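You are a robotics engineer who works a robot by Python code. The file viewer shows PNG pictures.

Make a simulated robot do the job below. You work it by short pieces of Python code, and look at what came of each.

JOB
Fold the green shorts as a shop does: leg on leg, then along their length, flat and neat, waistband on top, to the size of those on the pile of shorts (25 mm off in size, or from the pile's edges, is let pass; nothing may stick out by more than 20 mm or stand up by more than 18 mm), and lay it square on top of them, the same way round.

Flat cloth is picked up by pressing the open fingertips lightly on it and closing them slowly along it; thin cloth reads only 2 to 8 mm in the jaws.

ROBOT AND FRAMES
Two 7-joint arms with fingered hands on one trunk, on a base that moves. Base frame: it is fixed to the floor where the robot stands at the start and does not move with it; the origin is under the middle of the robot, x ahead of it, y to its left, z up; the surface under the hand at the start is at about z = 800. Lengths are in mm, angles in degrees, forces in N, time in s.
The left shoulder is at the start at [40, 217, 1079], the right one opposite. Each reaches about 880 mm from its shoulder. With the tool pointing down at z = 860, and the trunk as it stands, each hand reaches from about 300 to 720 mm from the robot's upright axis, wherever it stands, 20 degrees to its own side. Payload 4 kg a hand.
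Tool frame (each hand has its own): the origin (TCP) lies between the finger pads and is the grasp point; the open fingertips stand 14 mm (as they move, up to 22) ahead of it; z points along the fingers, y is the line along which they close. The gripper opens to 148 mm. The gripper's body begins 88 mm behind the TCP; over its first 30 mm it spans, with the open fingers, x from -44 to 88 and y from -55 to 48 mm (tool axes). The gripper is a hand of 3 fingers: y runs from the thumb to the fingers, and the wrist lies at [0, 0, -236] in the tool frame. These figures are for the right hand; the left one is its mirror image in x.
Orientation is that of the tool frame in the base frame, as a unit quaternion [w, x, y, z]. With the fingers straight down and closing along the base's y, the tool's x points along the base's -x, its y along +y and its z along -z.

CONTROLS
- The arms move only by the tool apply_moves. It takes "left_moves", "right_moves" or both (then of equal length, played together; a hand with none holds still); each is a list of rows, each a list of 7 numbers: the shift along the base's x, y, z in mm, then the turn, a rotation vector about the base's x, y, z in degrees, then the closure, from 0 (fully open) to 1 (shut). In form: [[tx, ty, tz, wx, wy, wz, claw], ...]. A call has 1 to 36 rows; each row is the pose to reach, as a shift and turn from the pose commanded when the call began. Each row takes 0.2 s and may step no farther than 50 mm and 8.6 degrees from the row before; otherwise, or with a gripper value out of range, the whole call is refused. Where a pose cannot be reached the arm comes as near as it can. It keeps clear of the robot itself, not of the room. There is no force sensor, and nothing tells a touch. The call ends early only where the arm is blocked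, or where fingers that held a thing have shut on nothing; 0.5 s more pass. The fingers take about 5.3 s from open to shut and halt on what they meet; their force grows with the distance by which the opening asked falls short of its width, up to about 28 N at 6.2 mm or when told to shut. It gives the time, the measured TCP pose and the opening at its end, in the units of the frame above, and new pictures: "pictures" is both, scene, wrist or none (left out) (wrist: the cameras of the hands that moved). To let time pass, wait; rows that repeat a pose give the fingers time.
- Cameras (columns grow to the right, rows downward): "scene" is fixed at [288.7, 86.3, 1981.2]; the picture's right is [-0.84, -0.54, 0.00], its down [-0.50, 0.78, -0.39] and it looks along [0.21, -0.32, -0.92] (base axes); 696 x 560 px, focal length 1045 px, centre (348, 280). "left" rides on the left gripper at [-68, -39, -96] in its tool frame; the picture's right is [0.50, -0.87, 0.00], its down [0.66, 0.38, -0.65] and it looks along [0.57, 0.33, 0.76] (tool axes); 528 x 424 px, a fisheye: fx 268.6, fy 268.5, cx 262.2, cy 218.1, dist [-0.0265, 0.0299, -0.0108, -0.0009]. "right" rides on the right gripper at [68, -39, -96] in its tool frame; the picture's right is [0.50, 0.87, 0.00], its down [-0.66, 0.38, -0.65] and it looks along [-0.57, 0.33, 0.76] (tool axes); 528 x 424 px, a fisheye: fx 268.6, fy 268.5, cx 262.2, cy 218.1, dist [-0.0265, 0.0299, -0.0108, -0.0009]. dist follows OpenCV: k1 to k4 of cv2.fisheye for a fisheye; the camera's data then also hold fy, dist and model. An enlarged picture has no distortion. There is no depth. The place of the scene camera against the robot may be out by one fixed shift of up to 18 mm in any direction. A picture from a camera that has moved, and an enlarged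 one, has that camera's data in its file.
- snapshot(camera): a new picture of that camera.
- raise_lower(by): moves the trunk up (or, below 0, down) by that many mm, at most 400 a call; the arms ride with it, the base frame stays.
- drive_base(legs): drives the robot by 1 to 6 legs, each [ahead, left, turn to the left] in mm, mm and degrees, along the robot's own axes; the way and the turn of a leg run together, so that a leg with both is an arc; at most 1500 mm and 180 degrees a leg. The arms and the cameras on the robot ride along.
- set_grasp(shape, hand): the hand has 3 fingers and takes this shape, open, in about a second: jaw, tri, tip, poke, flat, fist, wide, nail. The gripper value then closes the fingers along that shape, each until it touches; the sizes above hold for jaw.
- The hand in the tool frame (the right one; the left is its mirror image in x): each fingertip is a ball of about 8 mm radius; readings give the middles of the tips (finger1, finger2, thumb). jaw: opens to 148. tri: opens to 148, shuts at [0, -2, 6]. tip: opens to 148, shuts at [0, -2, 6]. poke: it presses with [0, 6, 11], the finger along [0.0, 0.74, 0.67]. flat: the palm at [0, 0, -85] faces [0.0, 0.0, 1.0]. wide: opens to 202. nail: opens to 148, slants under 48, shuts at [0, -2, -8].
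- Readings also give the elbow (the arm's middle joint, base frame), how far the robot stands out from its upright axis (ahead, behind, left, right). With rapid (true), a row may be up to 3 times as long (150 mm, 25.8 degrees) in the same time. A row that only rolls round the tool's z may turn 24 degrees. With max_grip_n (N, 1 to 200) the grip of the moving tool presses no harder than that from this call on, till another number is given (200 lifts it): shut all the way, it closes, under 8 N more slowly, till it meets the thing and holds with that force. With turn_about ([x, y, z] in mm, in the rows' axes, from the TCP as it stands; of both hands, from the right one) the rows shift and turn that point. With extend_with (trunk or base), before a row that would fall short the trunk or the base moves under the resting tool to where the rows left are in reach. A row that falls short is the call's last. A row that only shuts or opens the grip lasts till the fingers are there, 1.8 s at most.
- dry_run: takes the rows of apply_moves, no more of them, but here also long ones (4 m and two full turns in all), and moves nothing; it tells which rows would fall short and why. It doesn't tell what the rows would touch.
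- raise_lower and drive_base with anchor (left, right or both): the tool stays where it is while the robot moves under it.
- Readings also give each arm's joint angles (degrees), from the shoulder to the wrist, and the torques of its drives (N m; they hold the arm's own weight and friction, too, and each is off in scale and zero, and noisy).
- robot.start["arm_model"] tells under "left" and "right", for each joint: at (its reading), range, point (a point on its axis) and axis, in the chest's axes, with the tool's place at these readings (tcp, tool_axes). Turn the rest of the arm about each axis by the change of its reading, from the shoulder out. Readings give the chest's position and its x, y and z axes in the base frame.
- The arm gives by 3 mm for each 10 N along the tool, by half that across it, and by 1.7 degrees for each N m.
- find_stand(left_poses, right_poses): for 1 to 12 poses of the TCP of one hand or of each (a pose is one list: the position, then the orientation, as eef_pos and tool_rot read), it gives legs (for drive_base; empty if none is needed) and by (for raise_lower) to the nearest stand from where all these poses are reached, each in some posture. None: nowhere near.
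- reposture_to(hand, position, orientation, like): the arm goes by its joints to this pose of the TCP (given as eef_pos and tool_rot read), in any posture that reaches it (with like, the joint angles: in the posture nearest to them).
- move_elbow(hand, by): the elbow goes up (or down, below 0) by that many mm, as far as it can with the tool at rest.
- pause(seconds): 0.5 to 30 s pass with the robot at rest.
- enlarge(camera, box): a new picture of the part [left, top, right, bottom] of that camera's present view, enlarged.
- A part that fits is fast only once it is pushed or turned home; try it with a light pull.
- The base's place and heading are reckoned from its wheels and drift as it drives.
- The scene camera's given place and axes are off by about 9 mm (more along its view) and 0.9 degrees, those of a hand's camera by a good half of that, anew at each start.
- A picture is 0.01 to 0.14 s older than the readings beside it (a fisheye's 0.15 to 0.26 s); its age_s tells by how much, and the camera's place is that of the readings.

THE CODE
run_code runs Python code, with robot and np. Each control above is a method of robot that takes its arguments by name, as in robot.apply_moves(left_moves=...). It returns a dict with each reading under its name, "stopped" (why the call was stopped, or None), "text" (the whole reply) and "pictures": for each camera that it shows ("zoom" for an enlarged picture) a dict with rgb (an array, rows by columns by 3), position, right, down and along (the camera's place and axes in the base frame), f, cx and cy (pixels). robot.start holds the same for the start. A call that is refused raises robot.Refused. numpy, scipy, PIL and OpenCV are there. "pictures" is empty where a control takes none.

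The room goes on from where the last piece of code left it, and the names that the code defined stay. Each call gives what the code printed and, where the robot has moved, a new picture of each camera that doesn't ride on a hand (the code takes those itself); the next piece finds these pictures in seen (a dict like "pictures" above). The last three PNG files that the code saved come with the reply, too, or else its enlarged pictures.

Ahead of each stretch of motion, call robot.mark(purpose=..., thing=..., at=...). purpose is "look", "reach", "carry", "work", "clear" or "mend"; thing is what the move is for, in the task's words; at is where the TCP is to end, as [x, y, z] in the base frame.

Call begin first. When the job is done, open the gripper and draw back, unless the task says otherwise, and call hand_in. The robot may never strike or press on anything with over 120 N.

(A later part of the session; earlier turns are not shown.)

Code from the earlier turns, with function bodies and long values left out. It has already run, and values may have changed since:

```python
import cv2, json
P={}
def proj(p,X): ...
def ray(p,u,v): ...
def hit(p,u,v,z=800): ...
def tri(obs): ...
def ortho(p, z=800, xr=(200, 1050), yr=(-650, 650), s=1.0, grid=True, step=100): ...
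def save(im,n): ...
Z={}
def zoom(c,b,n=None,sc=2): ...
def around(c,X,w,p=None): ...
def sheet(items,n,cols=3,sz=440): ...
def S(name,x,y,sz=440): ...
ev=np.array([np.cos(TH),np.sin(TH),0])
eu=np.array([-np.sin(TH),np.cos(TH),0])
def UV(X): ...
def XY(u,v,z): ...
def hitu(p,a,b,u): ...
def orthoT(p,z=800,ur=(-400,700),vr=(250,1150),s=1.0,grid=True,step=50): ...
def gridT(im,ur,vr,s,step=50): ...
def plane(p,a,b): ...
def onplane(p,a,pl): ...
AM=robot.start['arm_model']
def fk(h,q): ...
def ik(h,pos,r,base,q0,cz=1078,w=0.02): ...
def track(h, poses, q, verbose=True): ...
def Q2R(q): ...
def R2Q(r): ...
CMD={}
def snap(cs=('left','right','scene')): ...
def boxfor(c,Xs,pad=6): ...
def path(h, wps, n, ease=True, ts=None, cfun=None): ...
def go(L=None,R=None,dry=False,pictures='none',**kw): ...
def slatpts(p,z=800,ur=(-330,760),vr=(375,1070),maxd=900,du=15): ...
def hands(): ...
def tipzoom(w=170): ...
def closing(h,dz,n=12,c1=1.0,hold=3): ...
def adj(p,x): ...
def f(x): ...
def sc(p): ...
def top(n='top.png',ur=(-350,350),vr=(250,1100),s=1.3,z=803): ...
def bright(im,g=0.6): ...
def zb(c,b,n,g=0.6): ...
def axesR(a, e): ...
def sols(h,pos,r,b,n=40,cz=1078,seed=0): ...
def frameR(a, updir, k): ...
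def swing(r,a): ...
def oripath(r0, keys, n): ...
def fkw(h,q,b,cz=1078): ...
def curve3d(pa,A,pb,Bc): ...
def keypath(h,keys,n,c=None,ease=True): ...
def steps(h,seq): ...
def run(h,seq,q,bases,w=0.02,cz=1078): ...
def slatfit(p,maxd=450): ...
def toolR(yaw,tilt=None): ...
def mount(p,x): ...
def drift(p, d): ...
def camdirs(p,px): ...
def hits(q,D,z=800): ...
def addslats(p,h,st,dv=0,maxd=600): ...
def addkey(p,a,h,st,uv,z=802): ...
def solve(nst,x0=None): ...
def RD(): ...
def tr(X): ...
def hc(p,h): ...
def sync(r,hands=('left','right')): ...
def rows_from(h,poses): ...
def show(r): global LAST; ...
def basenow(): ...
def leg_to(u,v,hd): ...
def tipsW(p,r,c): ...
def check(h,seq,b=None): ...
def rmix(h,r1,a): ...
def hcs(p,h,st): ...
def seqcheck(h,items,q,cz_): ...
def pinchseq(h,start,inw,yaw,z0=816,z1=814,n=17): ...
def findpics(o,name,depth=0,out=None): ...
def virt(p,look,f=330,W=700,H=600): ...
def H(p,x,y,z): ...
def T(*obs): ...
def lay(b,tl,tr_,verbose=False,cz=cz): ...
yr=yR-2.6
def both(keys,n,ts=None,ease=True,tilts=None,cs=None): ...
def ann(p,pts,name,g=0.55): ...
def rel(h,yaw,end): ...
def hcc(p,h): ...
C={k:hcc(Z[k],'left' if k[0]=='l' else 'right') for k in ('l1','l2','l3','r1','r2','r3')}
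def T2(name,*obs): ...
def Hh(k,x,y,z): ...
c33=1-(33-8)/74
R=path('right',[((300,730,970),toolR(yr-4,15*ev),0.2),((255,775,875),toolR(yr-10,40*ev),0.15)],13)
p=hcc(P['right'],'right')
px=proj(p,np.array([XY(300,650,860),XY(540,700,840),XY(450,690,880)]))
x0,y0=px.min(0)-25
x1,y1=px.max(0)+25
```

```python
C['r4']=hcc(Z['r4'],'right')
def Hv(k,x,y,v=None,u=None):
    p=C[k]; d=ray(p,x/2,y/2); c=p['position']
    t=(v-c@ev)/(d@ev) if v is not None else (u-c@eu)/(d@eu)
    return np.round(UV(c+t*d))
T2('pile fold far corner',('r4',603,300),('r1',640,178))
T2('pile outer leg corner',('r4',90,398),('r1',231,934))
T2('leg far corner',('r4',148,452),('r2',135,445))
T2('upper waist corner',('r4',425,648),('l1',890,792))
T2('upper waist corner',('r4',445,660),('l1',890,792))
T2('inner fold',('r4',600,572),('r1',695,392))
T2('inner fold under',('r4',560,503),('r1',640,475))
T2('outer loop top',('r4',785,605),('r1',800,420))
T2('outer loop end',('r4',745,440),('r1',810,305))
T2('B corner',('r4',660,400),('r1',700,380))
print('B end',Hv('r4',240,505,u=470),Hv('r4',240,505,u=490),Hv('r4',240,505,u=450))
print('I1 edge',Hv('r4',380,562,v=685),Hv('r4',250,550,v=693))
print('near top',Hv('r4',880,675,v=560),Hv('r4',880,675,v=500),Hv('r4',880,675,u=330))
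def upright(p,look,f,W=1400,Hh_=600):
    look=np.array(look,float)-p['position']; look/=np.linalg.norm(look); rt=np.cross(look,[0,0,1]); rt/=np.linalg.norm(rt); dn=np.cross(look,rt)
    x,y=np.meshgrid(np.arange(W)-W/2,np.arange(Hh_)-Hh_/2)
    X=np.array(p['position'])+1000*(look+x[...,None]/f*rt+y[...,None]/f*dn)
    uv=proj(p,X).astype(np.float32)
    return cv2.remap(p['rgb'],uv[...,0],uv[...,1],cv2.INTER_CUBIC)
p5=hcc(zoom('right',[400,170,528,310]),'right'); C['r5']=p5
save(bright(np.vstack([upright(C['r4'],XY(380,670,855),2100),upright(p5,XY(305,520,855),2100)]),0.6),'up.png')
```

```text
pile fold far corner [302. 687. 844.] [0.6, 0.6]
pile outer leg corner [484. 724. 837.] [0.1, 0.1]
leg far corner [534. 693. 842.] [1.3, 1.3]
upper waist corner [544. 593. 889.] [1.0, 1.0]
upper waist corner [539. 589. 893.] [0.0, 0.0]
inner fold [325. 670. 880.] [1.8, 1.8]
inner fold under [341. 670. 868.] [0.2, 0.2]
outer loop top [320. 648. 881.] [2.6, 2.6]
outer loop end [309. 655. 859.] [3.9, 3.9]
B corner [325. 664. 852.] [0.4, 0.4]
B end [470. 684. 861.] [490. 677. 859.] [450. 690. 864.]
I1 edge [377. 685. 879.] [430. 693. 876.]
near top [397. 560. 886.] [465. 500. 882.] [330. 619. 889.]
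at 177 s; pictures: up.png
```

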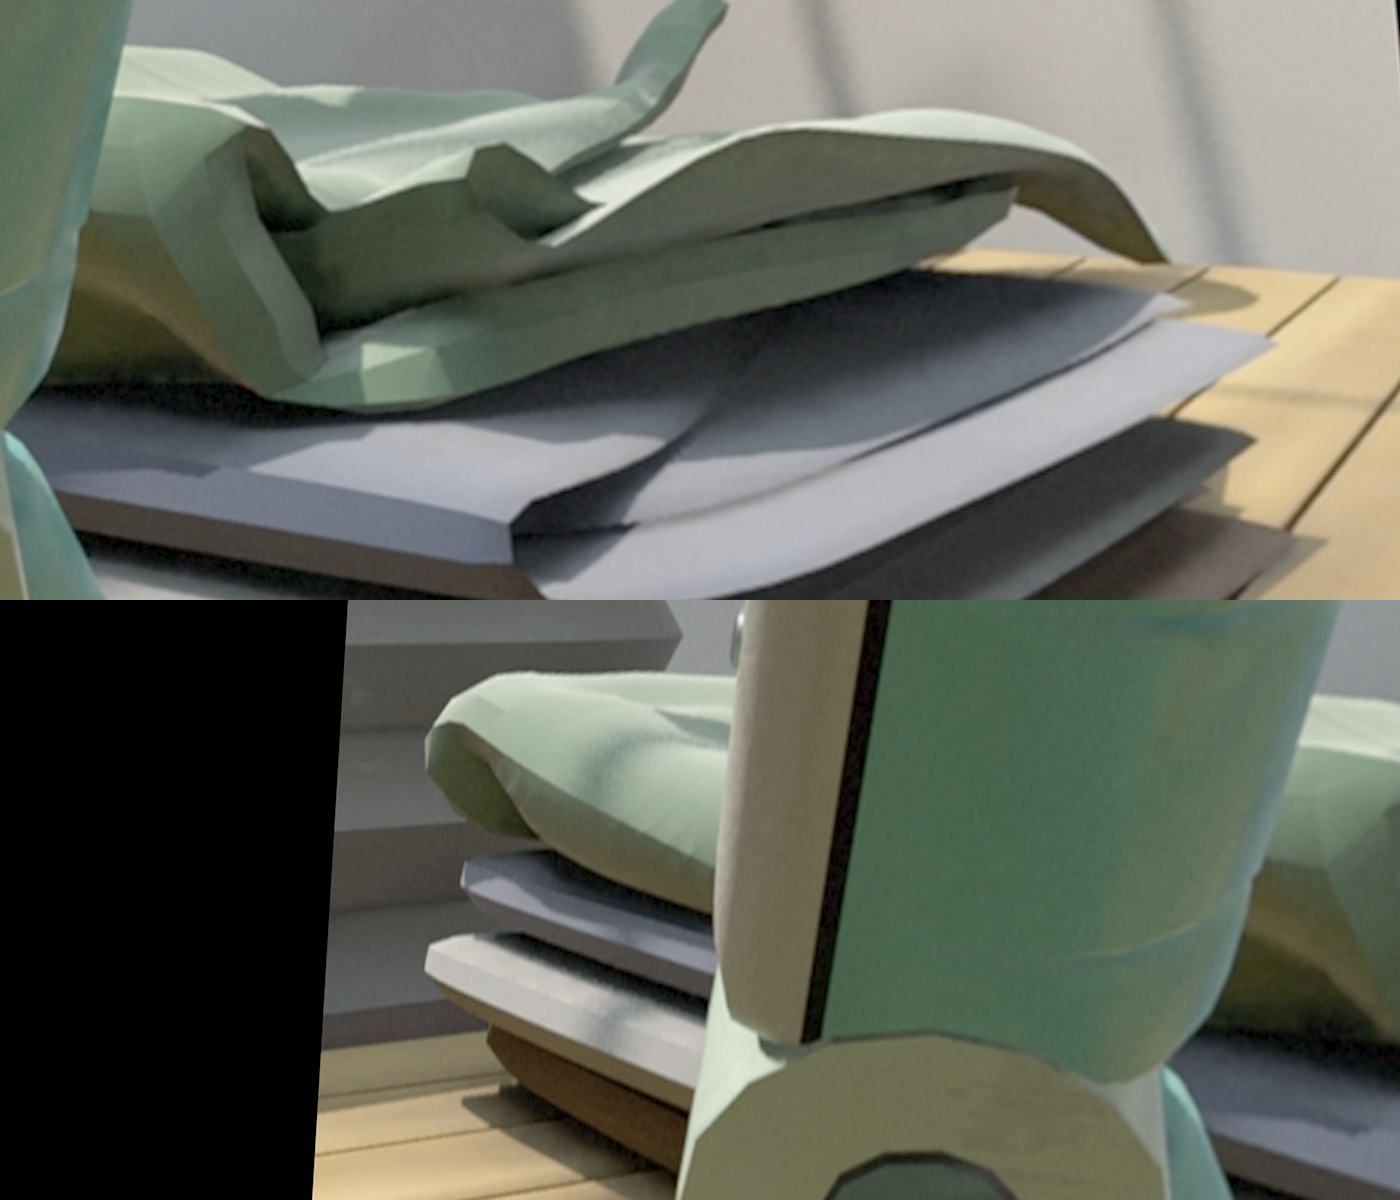

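```python
def pairpose(mid,zb_,rot,c,idx):
    # TCP so that the middle of the two tips idx is at mid, with their lower side at zb_
    t=tipsW(XY(0,0,0),rot,c)[list(idx)].mean(0)
    return (mid[0]-t[0],mid[1]-t[1],zb_+8-t[2])
rA=toolR(-59.7,-12*eu); print(np.round(tipsW(XY(0,0,0),rA,c33),1))
pA=pairpose((447,668),849,rA,c33,(0,2)); print(pA)
L=path('left',[((425,590,975),toolR(-80,-8*eu),0.5),((pA[0],pA[1]-3,905),rA,c33),(pA,rA,c33)],22,ts=[0.4,0.75,1])
check('left',L); print(np.round(tipsW(*L[-1]),1))
robot.mark(purpose='work',thing='green shorts, smooth the far leg edge out to the edge of the pile',at=[float(x) for x in XY(*pA)])
r=go(L,None)
hands()
def side(name='up.png'):
    C['r4']=hcc(zoom('right',[258,175,440,305]),'right'); C['r5']=hcc(zoom('right',[400,170,528,310]),'right')
    save(bright(np.vstack([upright(C['r4'],XY(380,670,855),2100),upright(C['r5'],XY(305,520,855),2100,Hh_=400)]),0.6),name)
side()
```

```text
[[ 31.7  -7.6  -7.8]
 [ -8.   32.6   0.8]
 [-23.7 -21.2 -10.6]]
(np.float64(443.00857989730525), np.float64(682.4122601286813), np.float64(866.1974640280366))
left step [22.5  4.5] err 0.0 margin 15 q [  79.   25.  -93.   87. -137.   91. -101.] elbow [ 660.  463. 1139.] min u [ 658.  467. 1262.]
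[[474.7 674.8 858.4]
 [435.  715.  867. ]
 [419.3 661.2 855.6]]
t 181.7 stopped None base [289.3 113.9 -11.1] chest z 1206.1
left uvz [439.6 681.8 870.3] d [-3.4 -0.6  4.1] rot err 0.3 w 50.7 tips [[-28.8, 17.5, 6.3], [28.9, 16.8, 6.6], [0.5, -31.8, 5.0]] 
   q [79.7, 24.3, -92.9, 88.2, -137.1, 91.6, -99.5] elbow [ 662.7  465.2 1144. ] tq [14.23, 0.83, 5.06, 0.67, -0.2, -0.4, -0.06]
right uvz [253.7 773.3 875.1] d [-1.3 -1.7  0.1] rot err 0.3 w 124.0 tips [[61.2, 35.9, 6.1], [-60.5, 36.4, 5.8], [0.7, -71.1, 5.9]] 
   q [75.8, 23.2, -89.3, 48.0, -77.4, 71.8, 12.8] elbow [  -8.3  519.4 1122. ] tq [19.12, 0.58, 4.23, 0.52, 0.5, 0.12, -0.18]
at 182 s; pictures: scene, hands.png, up.png
```

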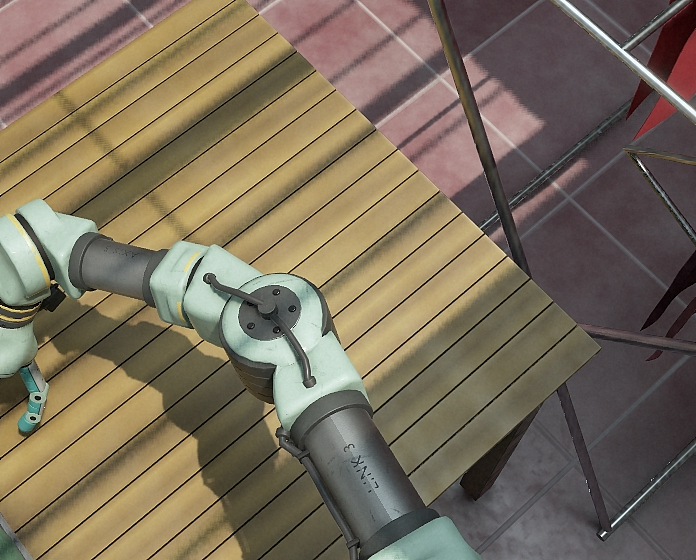

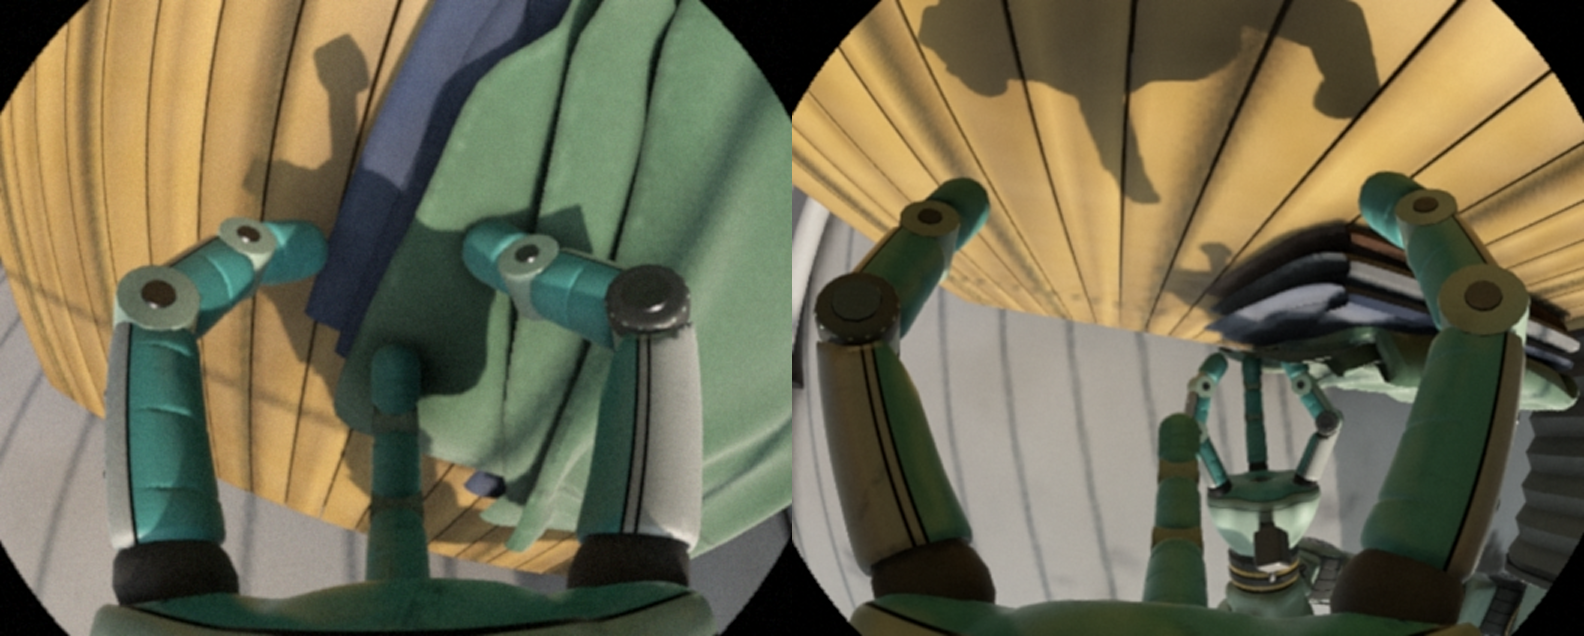

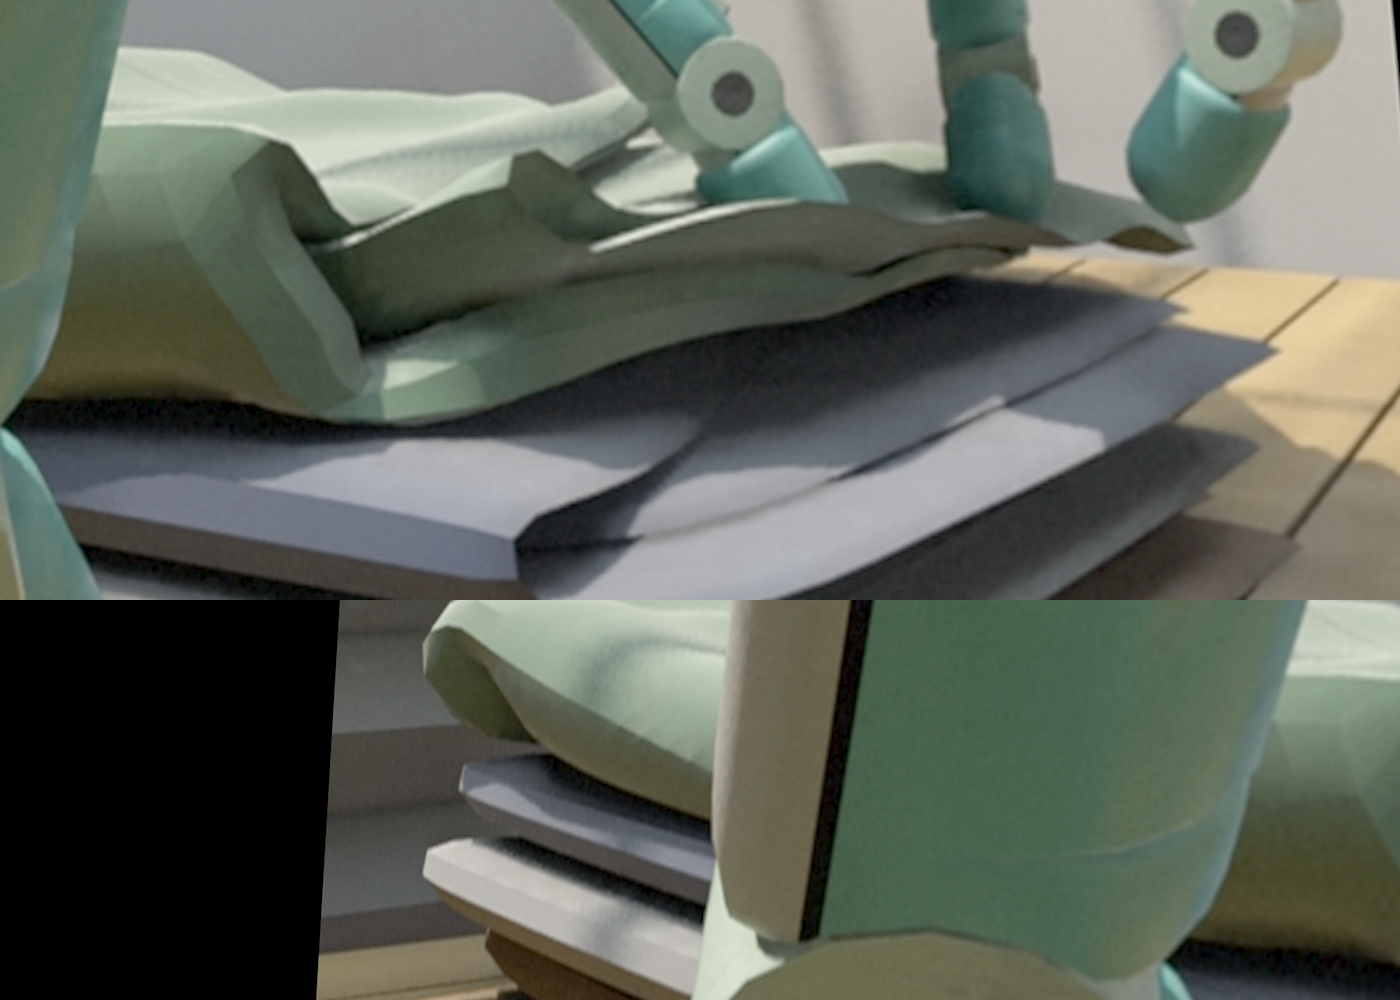

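```python
rB=toolR(-63.2,-12*eu)
pB=pairpose((447-16,668+22),851.3,rB,c33,(0,2))
L=path('left',[((pA[0]-1,pA[1]+1,pA[2]+2.3),rA,None),(pB,rB,None)],9,ts=[0.2,1])
r=go(L,None)
hands(); side()
save(bright(orthoT(hcc(P['left'],'left'),z=855,ur=(280,640),vr=(500,780),s=3,step=20),0.7),'o2.png')
```

```text
t 184.8 stopped None base [289.3 113.9 -11.1] chest z 1206.0
left uvz [423.  703.4 869.1] d [-3.  -0.7  0.7] rot err 0.3 w 47.6 tips [[-20.7, 12.5, 3.4], [20.0, 11.8, 3.5], [-0.2, -29.6, 3.9]] 
   q [80.3, 20.1, -93.3, 81.1, -135.0, 90.1, -105.2] elbow [ 637.7  475.9 1146. ] tq [17.94, 1.06, 6.05, 0.85, -0.55, -0.42, -0.04]
right uvz [252.8 773.7 874.6] d [-2.2 -1.3 -0.4] rot err 0.3 w 124.0 tips [[61.2, 35.9, 6.1], [-60.5, 36.4, 5.8], [0.7, -71.1, 5.9]] 
   q [75.8, 23.2, -89.3, 47.9, -77.4, 71.9, 12.7] elbow [  -8.3  519.4 1122. ] tq [19.66, 1.26, 4.39, 0.9, 0.46, 0.06, -0.07]
at 185 s; pictures: scene, hands.png, up.png, o2.png
```

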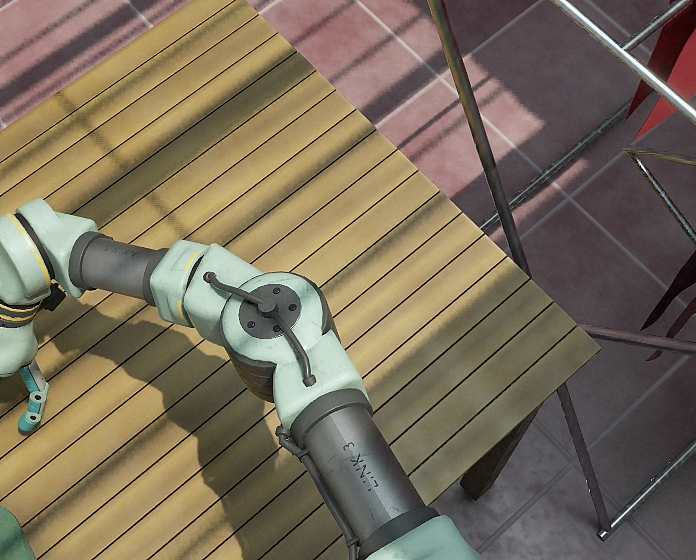

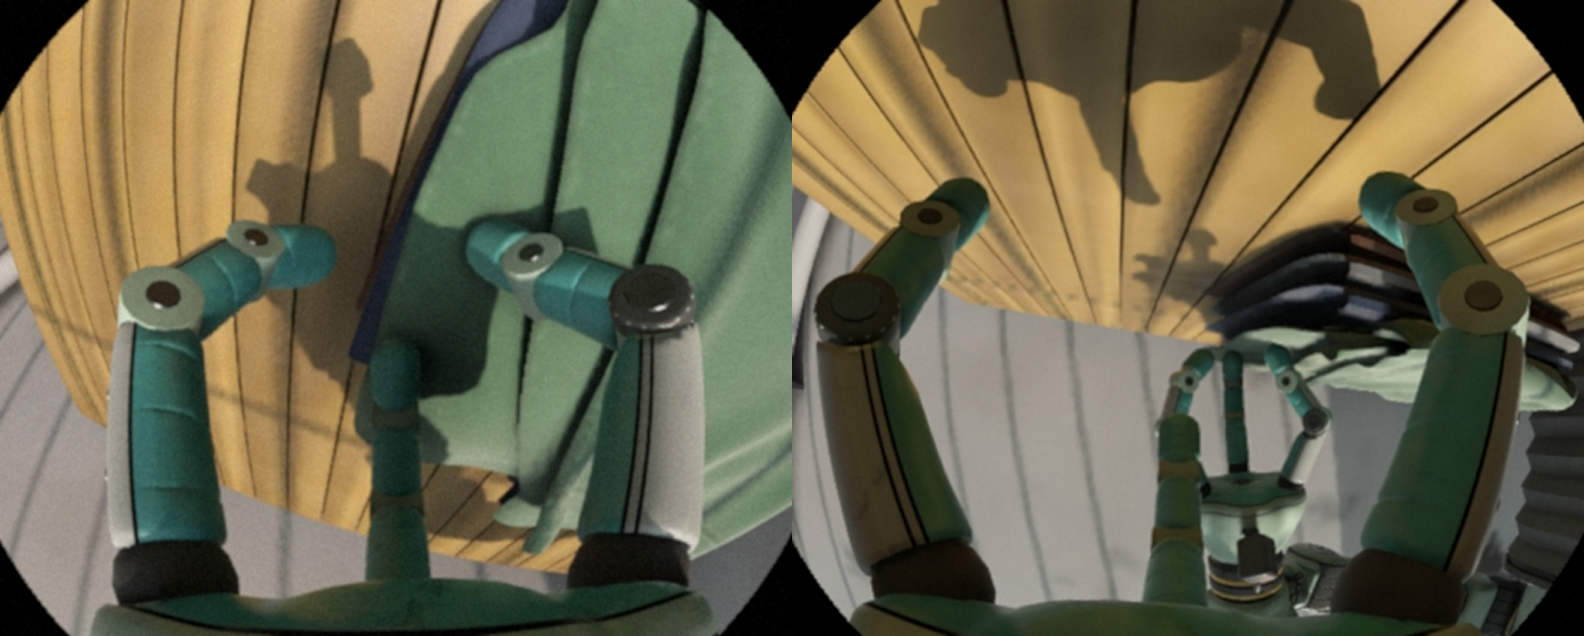

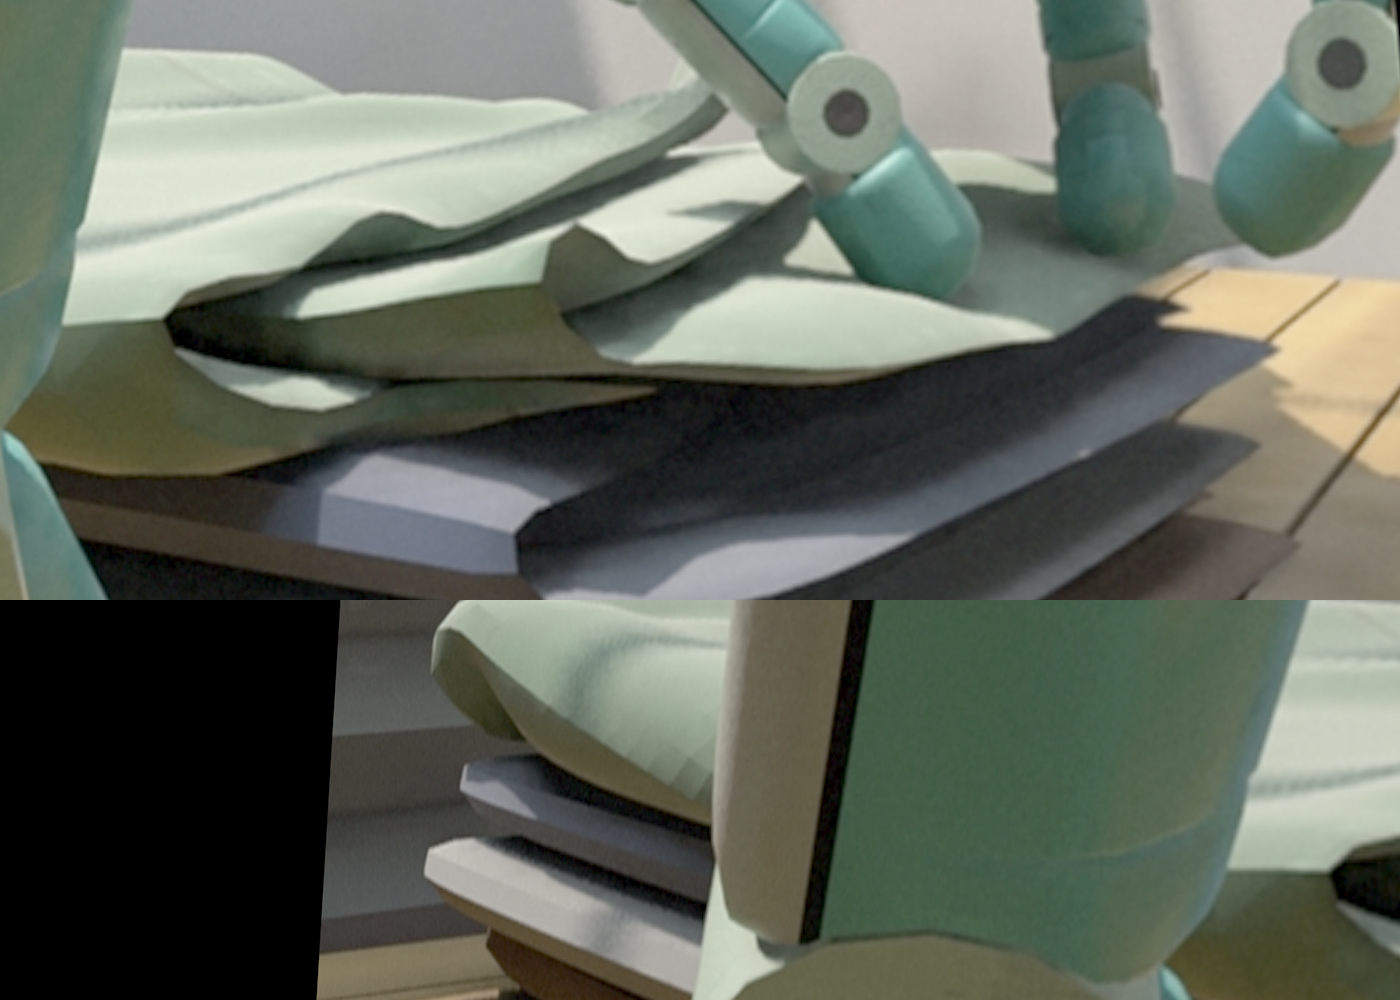

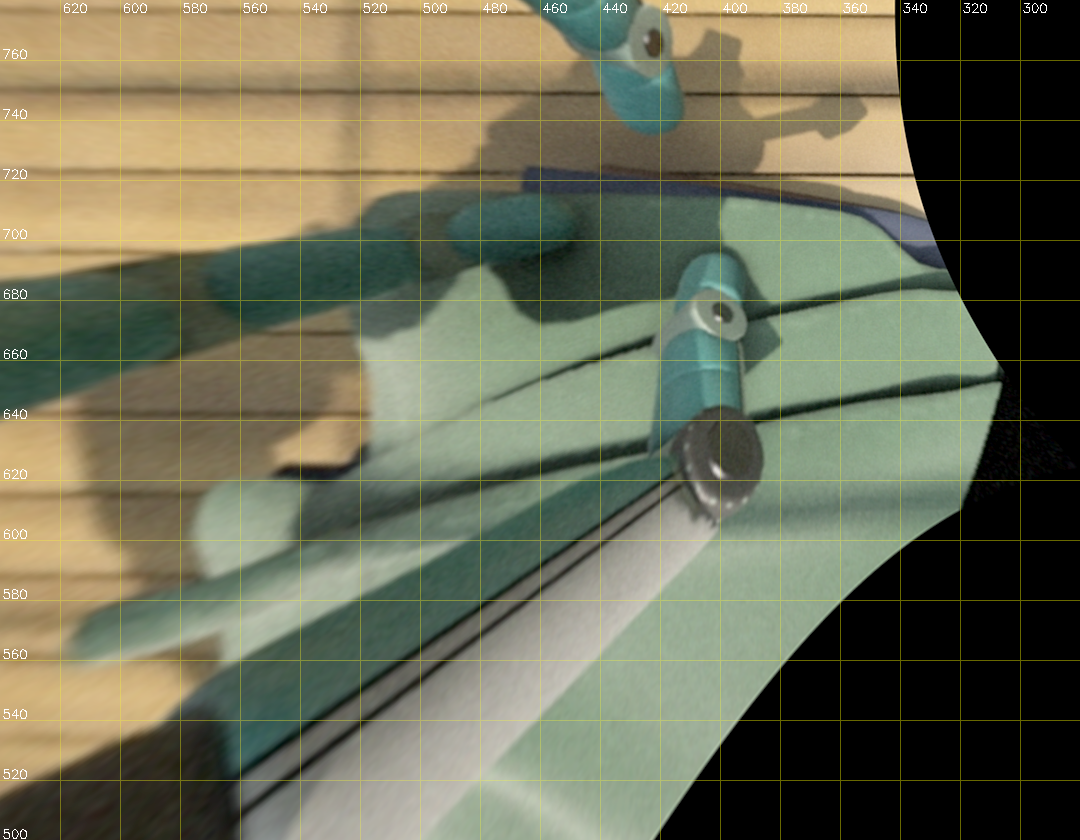

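```python
snap()
C['s']=sc(zoom('scene',[0,480,100,560]))
a=orthoT(C['s'],z=858,ur=(240,350),vr=(580,720),s=6,step=10)
save(a,'o2.png')
save(cv2.resize(bright(C['r4']['rgb'],0.6),None,fx=2,fy=2,interpolation=cv2.INTER_CUBIC),'r4.png')
save(cv2.resize(C['s']['rgb'],None,fx=2,fy=2,interpolation=cv2.INTER_CUBIC),'s.png')
```

```text
at 185 s; pictures: o2.png, r4.png, s.png
```

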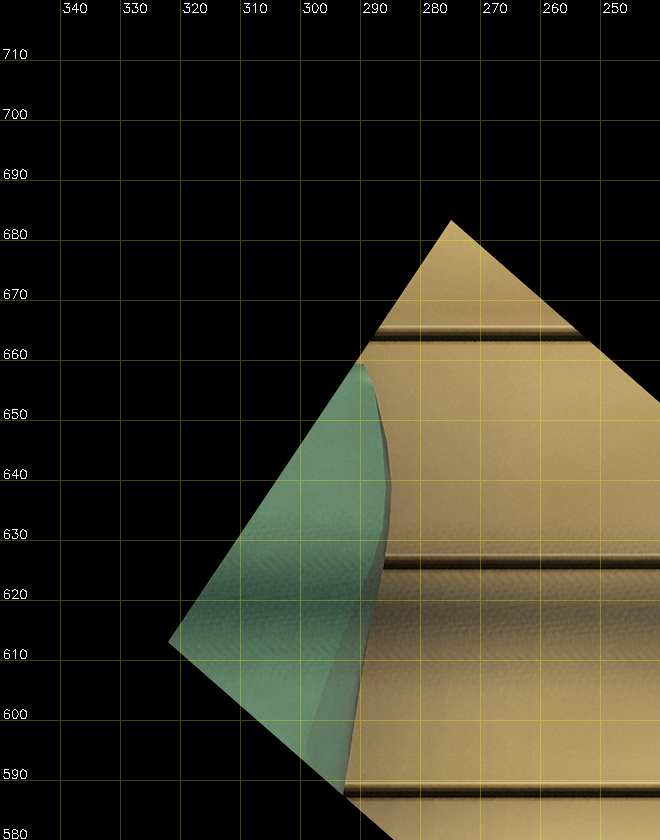

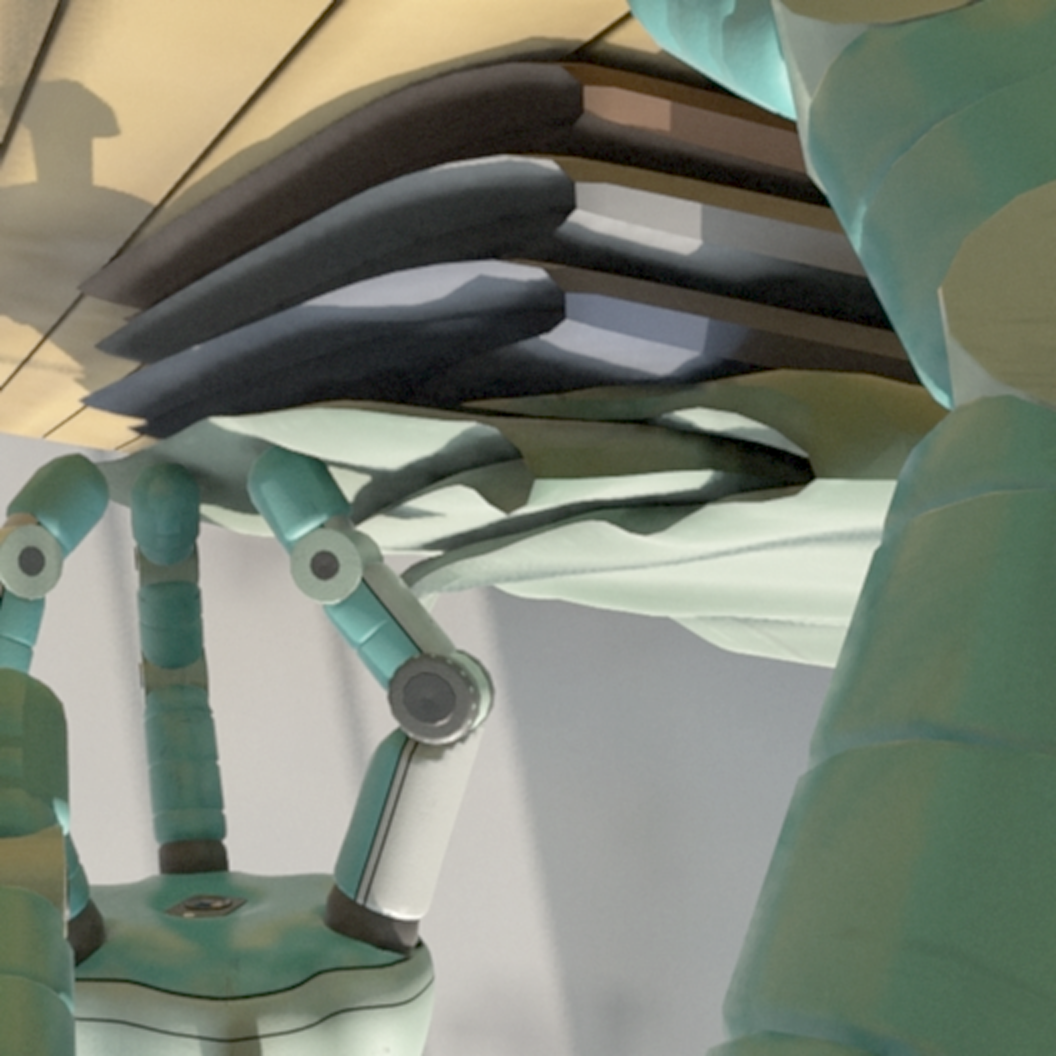

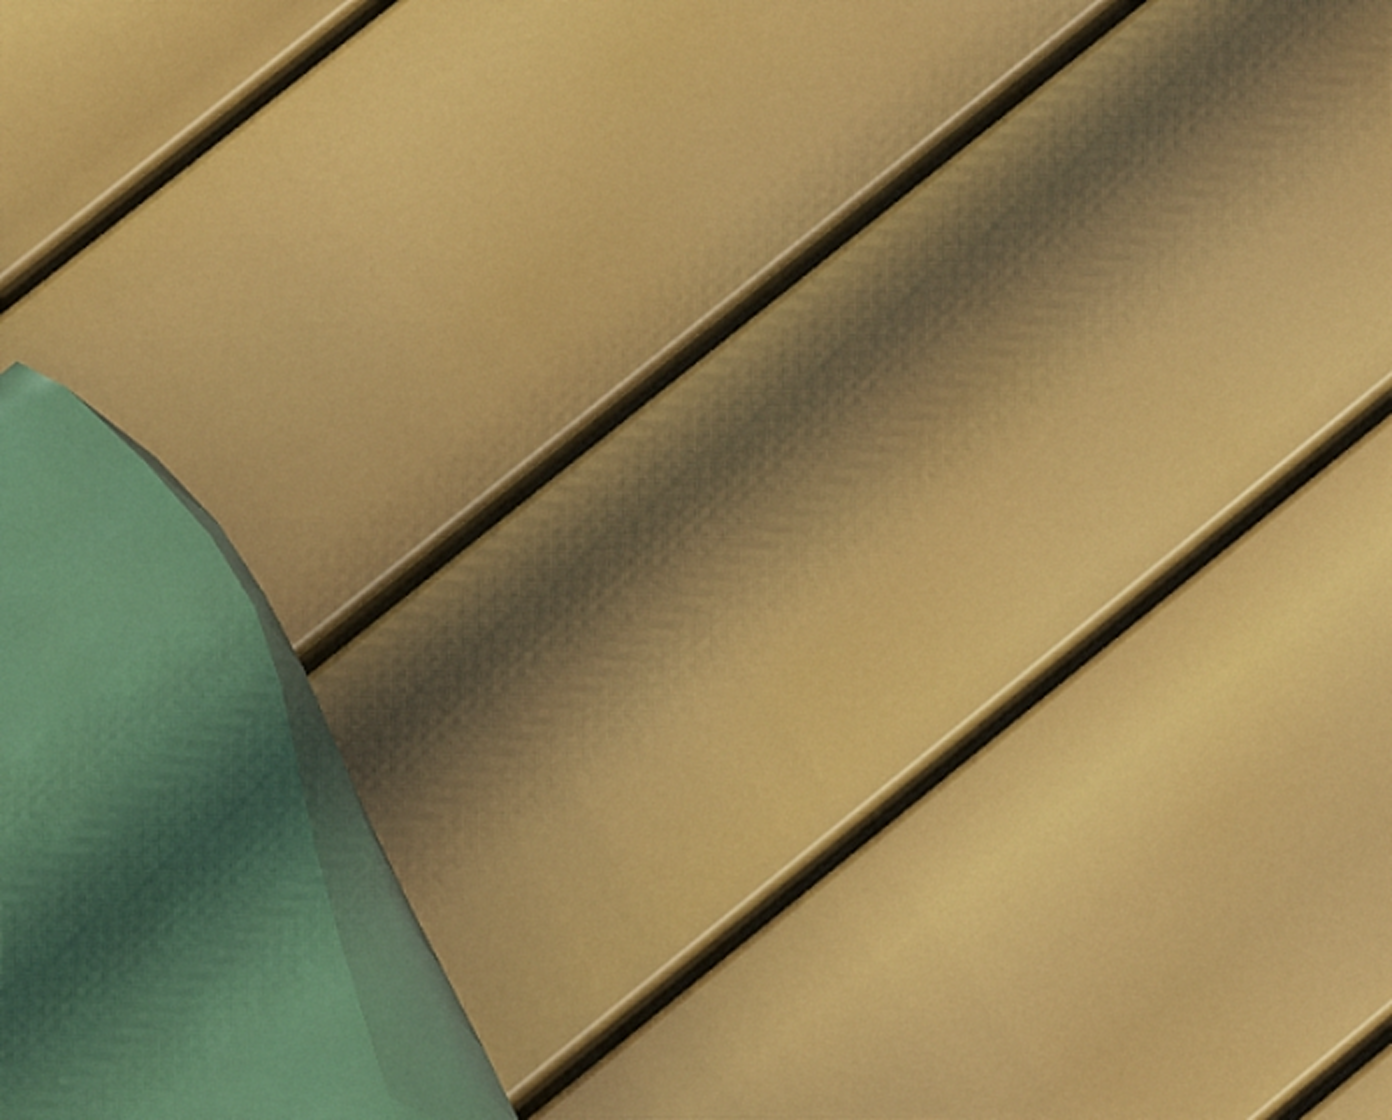

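```python
p0=UV(CMD['left'][0])
rC=toolR(-75,-5*eu)
L=path('left',[((p0[0]+2,p0[1]-2,895),None,None),((450,650,935),toolR(-68,-9*eu),0.75),((470,598,930),rC,0.8)],12,ts=[0.25,0.65,1])
check('left',L)
robot.mark(purpose='reach',thing='far corner of the waistband of the green shorts',at=[float(x) for x in XY(515,600,872)])
r=go(L,None)
hands(); side()
C['l4']=hcc(P['left'],'left'); print(UV(C['l4']['position']))
save(bright(orthoT(C['l4'],z=866,ur=(360,660),vr=(400,760),s=3,step=20),0.7),'o2.png')
```

```text
left step [21.5  2. ] err 0.0 margin 30 q [  88.   34.  -95.  105. -128.   99. -112.] elbow [ 712.  441. 1193.] min u [ 636.  475. 1147.]
t 188.4 stopped None base [289.4 114.  -11.1] chest z 1206.6
left uvz [467.9 597.5 929.6] d [-2.1 -0.5 -0.4] rot err 0.4 w 28.9 tips [[-19.0, 10.8, 5.8], [18.5, 10.8, 6.0], [-0.3, -22.1, 6.2]] 
   q [88.1, 33.5, -94.8, 107.0, -129.3, 99.9, -110.4] elbow [ 714.3  442.3 1194. ] tq [15.62, 0.73, 7.37, 1.71, -0.11, -0.15, 0.0]
right uvz [253.5 774.  874.5] d [-1.5 -1.  -0.5] rot err 0.3 w 124.0 tips [[61.2, 35.9, 6.1], [-60.5, 36.4, 5.8], [0.7, -71.1, 5.9]] 
   q [75.8, 23.3, -89.3, 48.1, -77.4, 71.7, 12.8] elbow [  -8.3  519.4 1122. ] tq [19.51, 0.42, 4.35, 0.48, 0.48, 0.09, -0.12]
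[ 392.   597.5 1026.5]
at 188 s; pictures: scene, hands.png, up.png, o2.png
```

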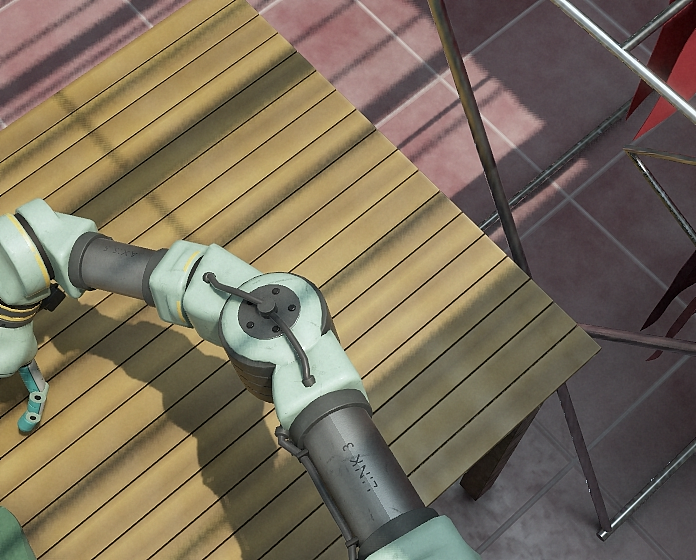

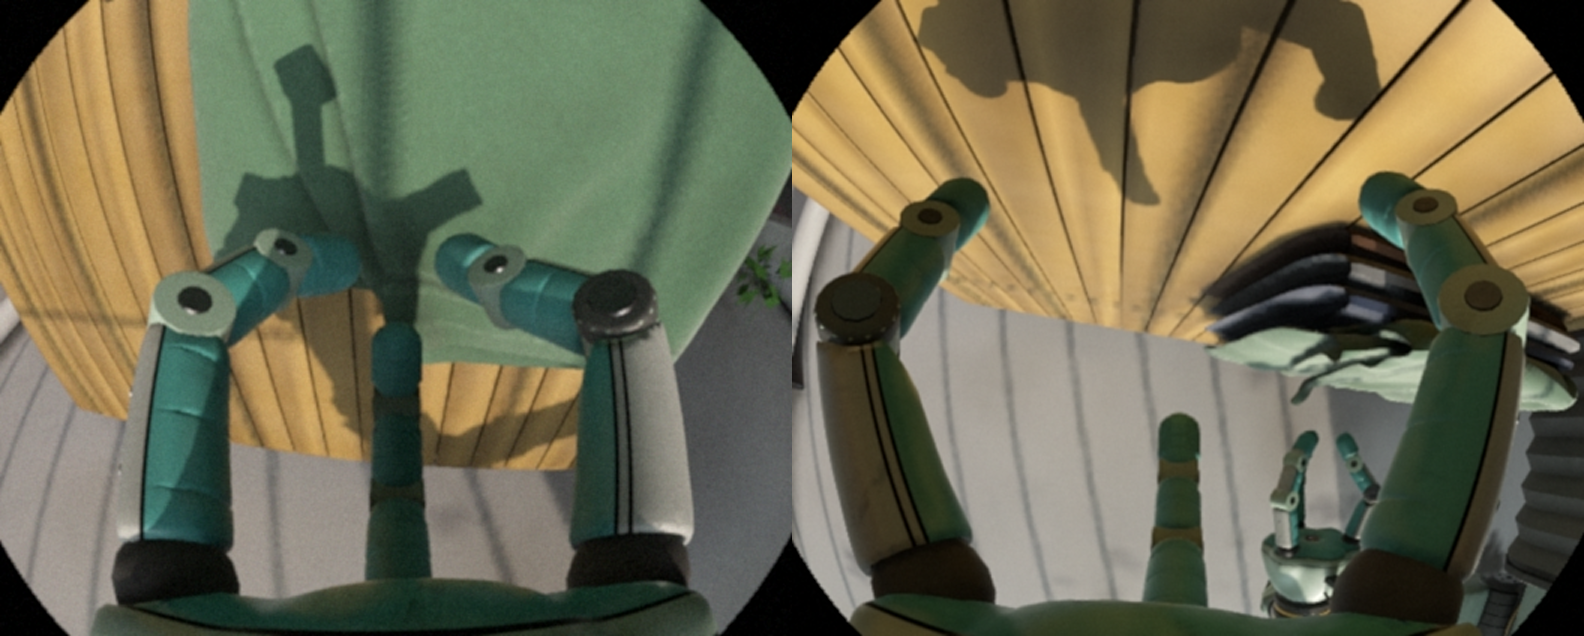

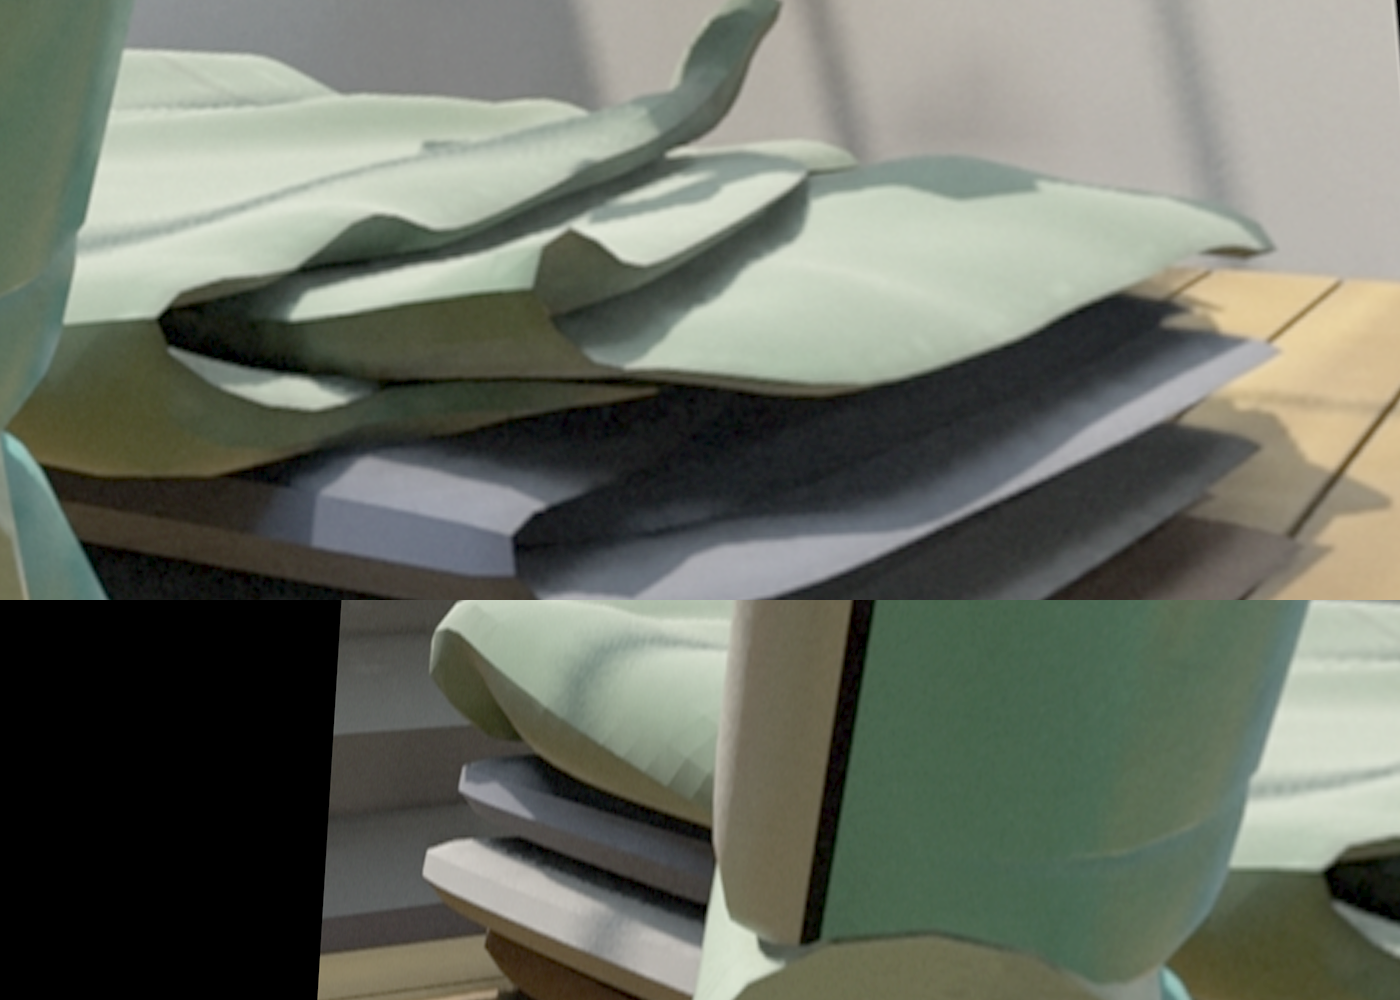

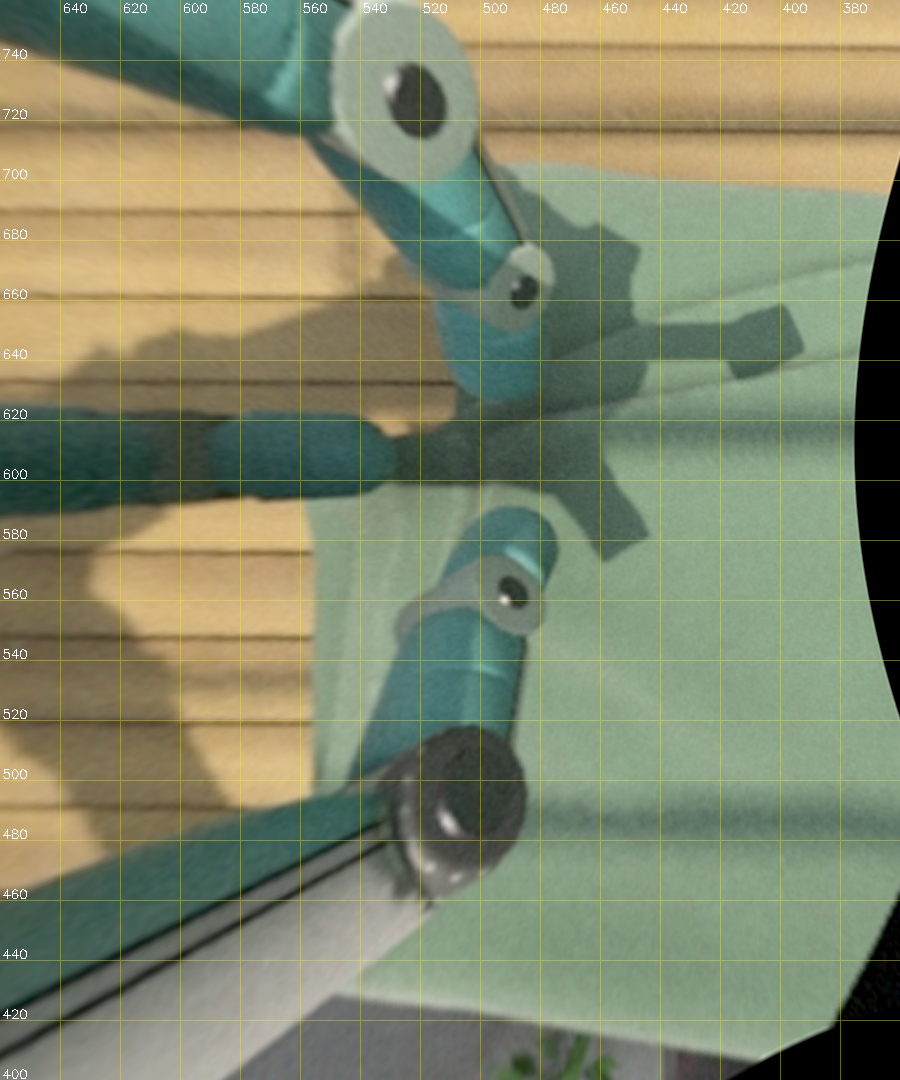

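```python
cq=1-(17.5-8)/74
rP=toolR(43.9,28*ev)
print(np.round(tipsW(XY(0,0,0),rP,cq),1))
pP=pairpose((385,681),852,rP,cq,(0,2)); print(np.round(pP,1))
R=path('right',[((305,735,915),toolR(50,34*ev),0.5),((pP[0]-4,pP[1]+2,900),rP,cq),(pP,rP,cq)],24,ts=[0.35,0.8,1])
cl=1-(12-8)/74
rD=toolR(-75)
L=path('left',[((482,596,905),rD,cl),((496,596,882),rD,cl),((519,596,869),rD,cl)],24,ts=[0.5,0.75,1])
check('left',L);check('right',R)
print(np.round(tipsW(*L[-1]),1),np.round(tipsW(*R[-1]),1))
go(L,R,dry=True)
```

```text
[[ -4.8 -15.2  -9.4]
 [ 18.3   0.1   2.9]
 [ -5.   15.1  -9.5]]
[389.9 681.1 869.4]
left step [6.  0.6] err 0.0 margin 36 q [  82.   38.  -97.   98. -127.   95. -121.] elbow [ 732.  424. 1161.] min u [ 709.  443. 1187.]
right step [14.2  1.3] err 0.0 margin 36 q [  81.   13. -100.   70.  -94.   60.   70.] elbow [  53.  533. 1148.] min u [  -9.  523. 1147.]
[[531.  595.9 863. ]
 [513.1 606.5 863. ]
 [512.9 585.7 863. ]] [[385.1 665.8 860. ]
 [408.2 681.2 872.3]
 [384.9 696.2 860. ]]
every row is in reach
left fingertips at the last pose, as now bent (base frame): [[736.0, 316.0, 863.0], [727.0, 353.0, 863.0], [699.0, 327.0, 863.0]]
right fingertips at the last pose, as now bent (base frame): [[697.0, 176.0, 847.0], [783.0, 247.0, 897.0], [815.0, 139.0, 847.0]]
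at 188 s; pictures: scene
```

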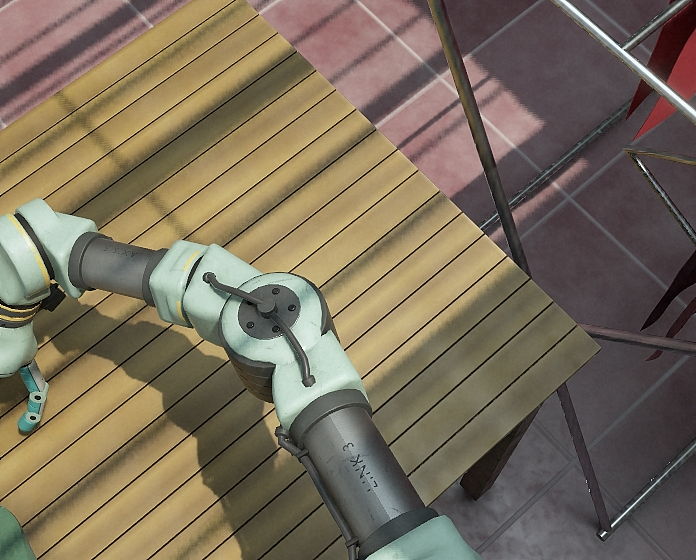

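```python
R=path('right',[((305,735,918),toolR(50,34*ev),0.48),((pP[0]-4,pP[1]+2,897),rP,cq),(pP,rP,cq)],26,ts=[0.35,0.8,1])
L=path('left',[((482,596,905),rD,cl),((496,596,882),rD,cl),((520,596,869),rD,cl)],26,ts=[0.5,0.75,1])
robot.mark(purpose='work',thing='green shorts, stroke the waistband corner flat and draw the top layer taut',at=[float(x) for x in XY(546,599,869)])
r=go(L,R)
hands(); tipzoom(240)
```

```text
t 194.2 stopped None base [289.3 113.9 -11.1] chest z 1208.5
left uvz [517.6 595.7 870.4] d [-2.4 -0.3  1.4] rot err 0.2 w 8.6 tips [[-10.5, 5.9, 5.5], [10.2, 6.1, 6.2], [-0.4, -11.6, 5.2]] 
   q [81.9, 37.6, -96.6, 100.2, -127.6, 95.2, -118.9] elbow [ 735.7  423.3 1163. ] tq [14.38, 1.71, 5.48, 1.15, -0.25, 0.06, 0.1]
right uvz [388.3 679.2 870.5] d [-1.6 -1.8  1.1] rot err 0.2 w 20.0 tips [[14.2, 8.9, 4.8], [-13.8, 7.9, 5.7], [-0.2, -17.7, 5.7]] 
   q [82.3, 14.6, -101.5, 73.8, -94.6, 58.4, 73.1] elbow [  46.3  534.3 1155. ] tq [17.06, -0.8, 4.87, 0.15, 0.02, -0.11, -0.18]
at 194 s; pictures: scene, hands.png, tips.png
```

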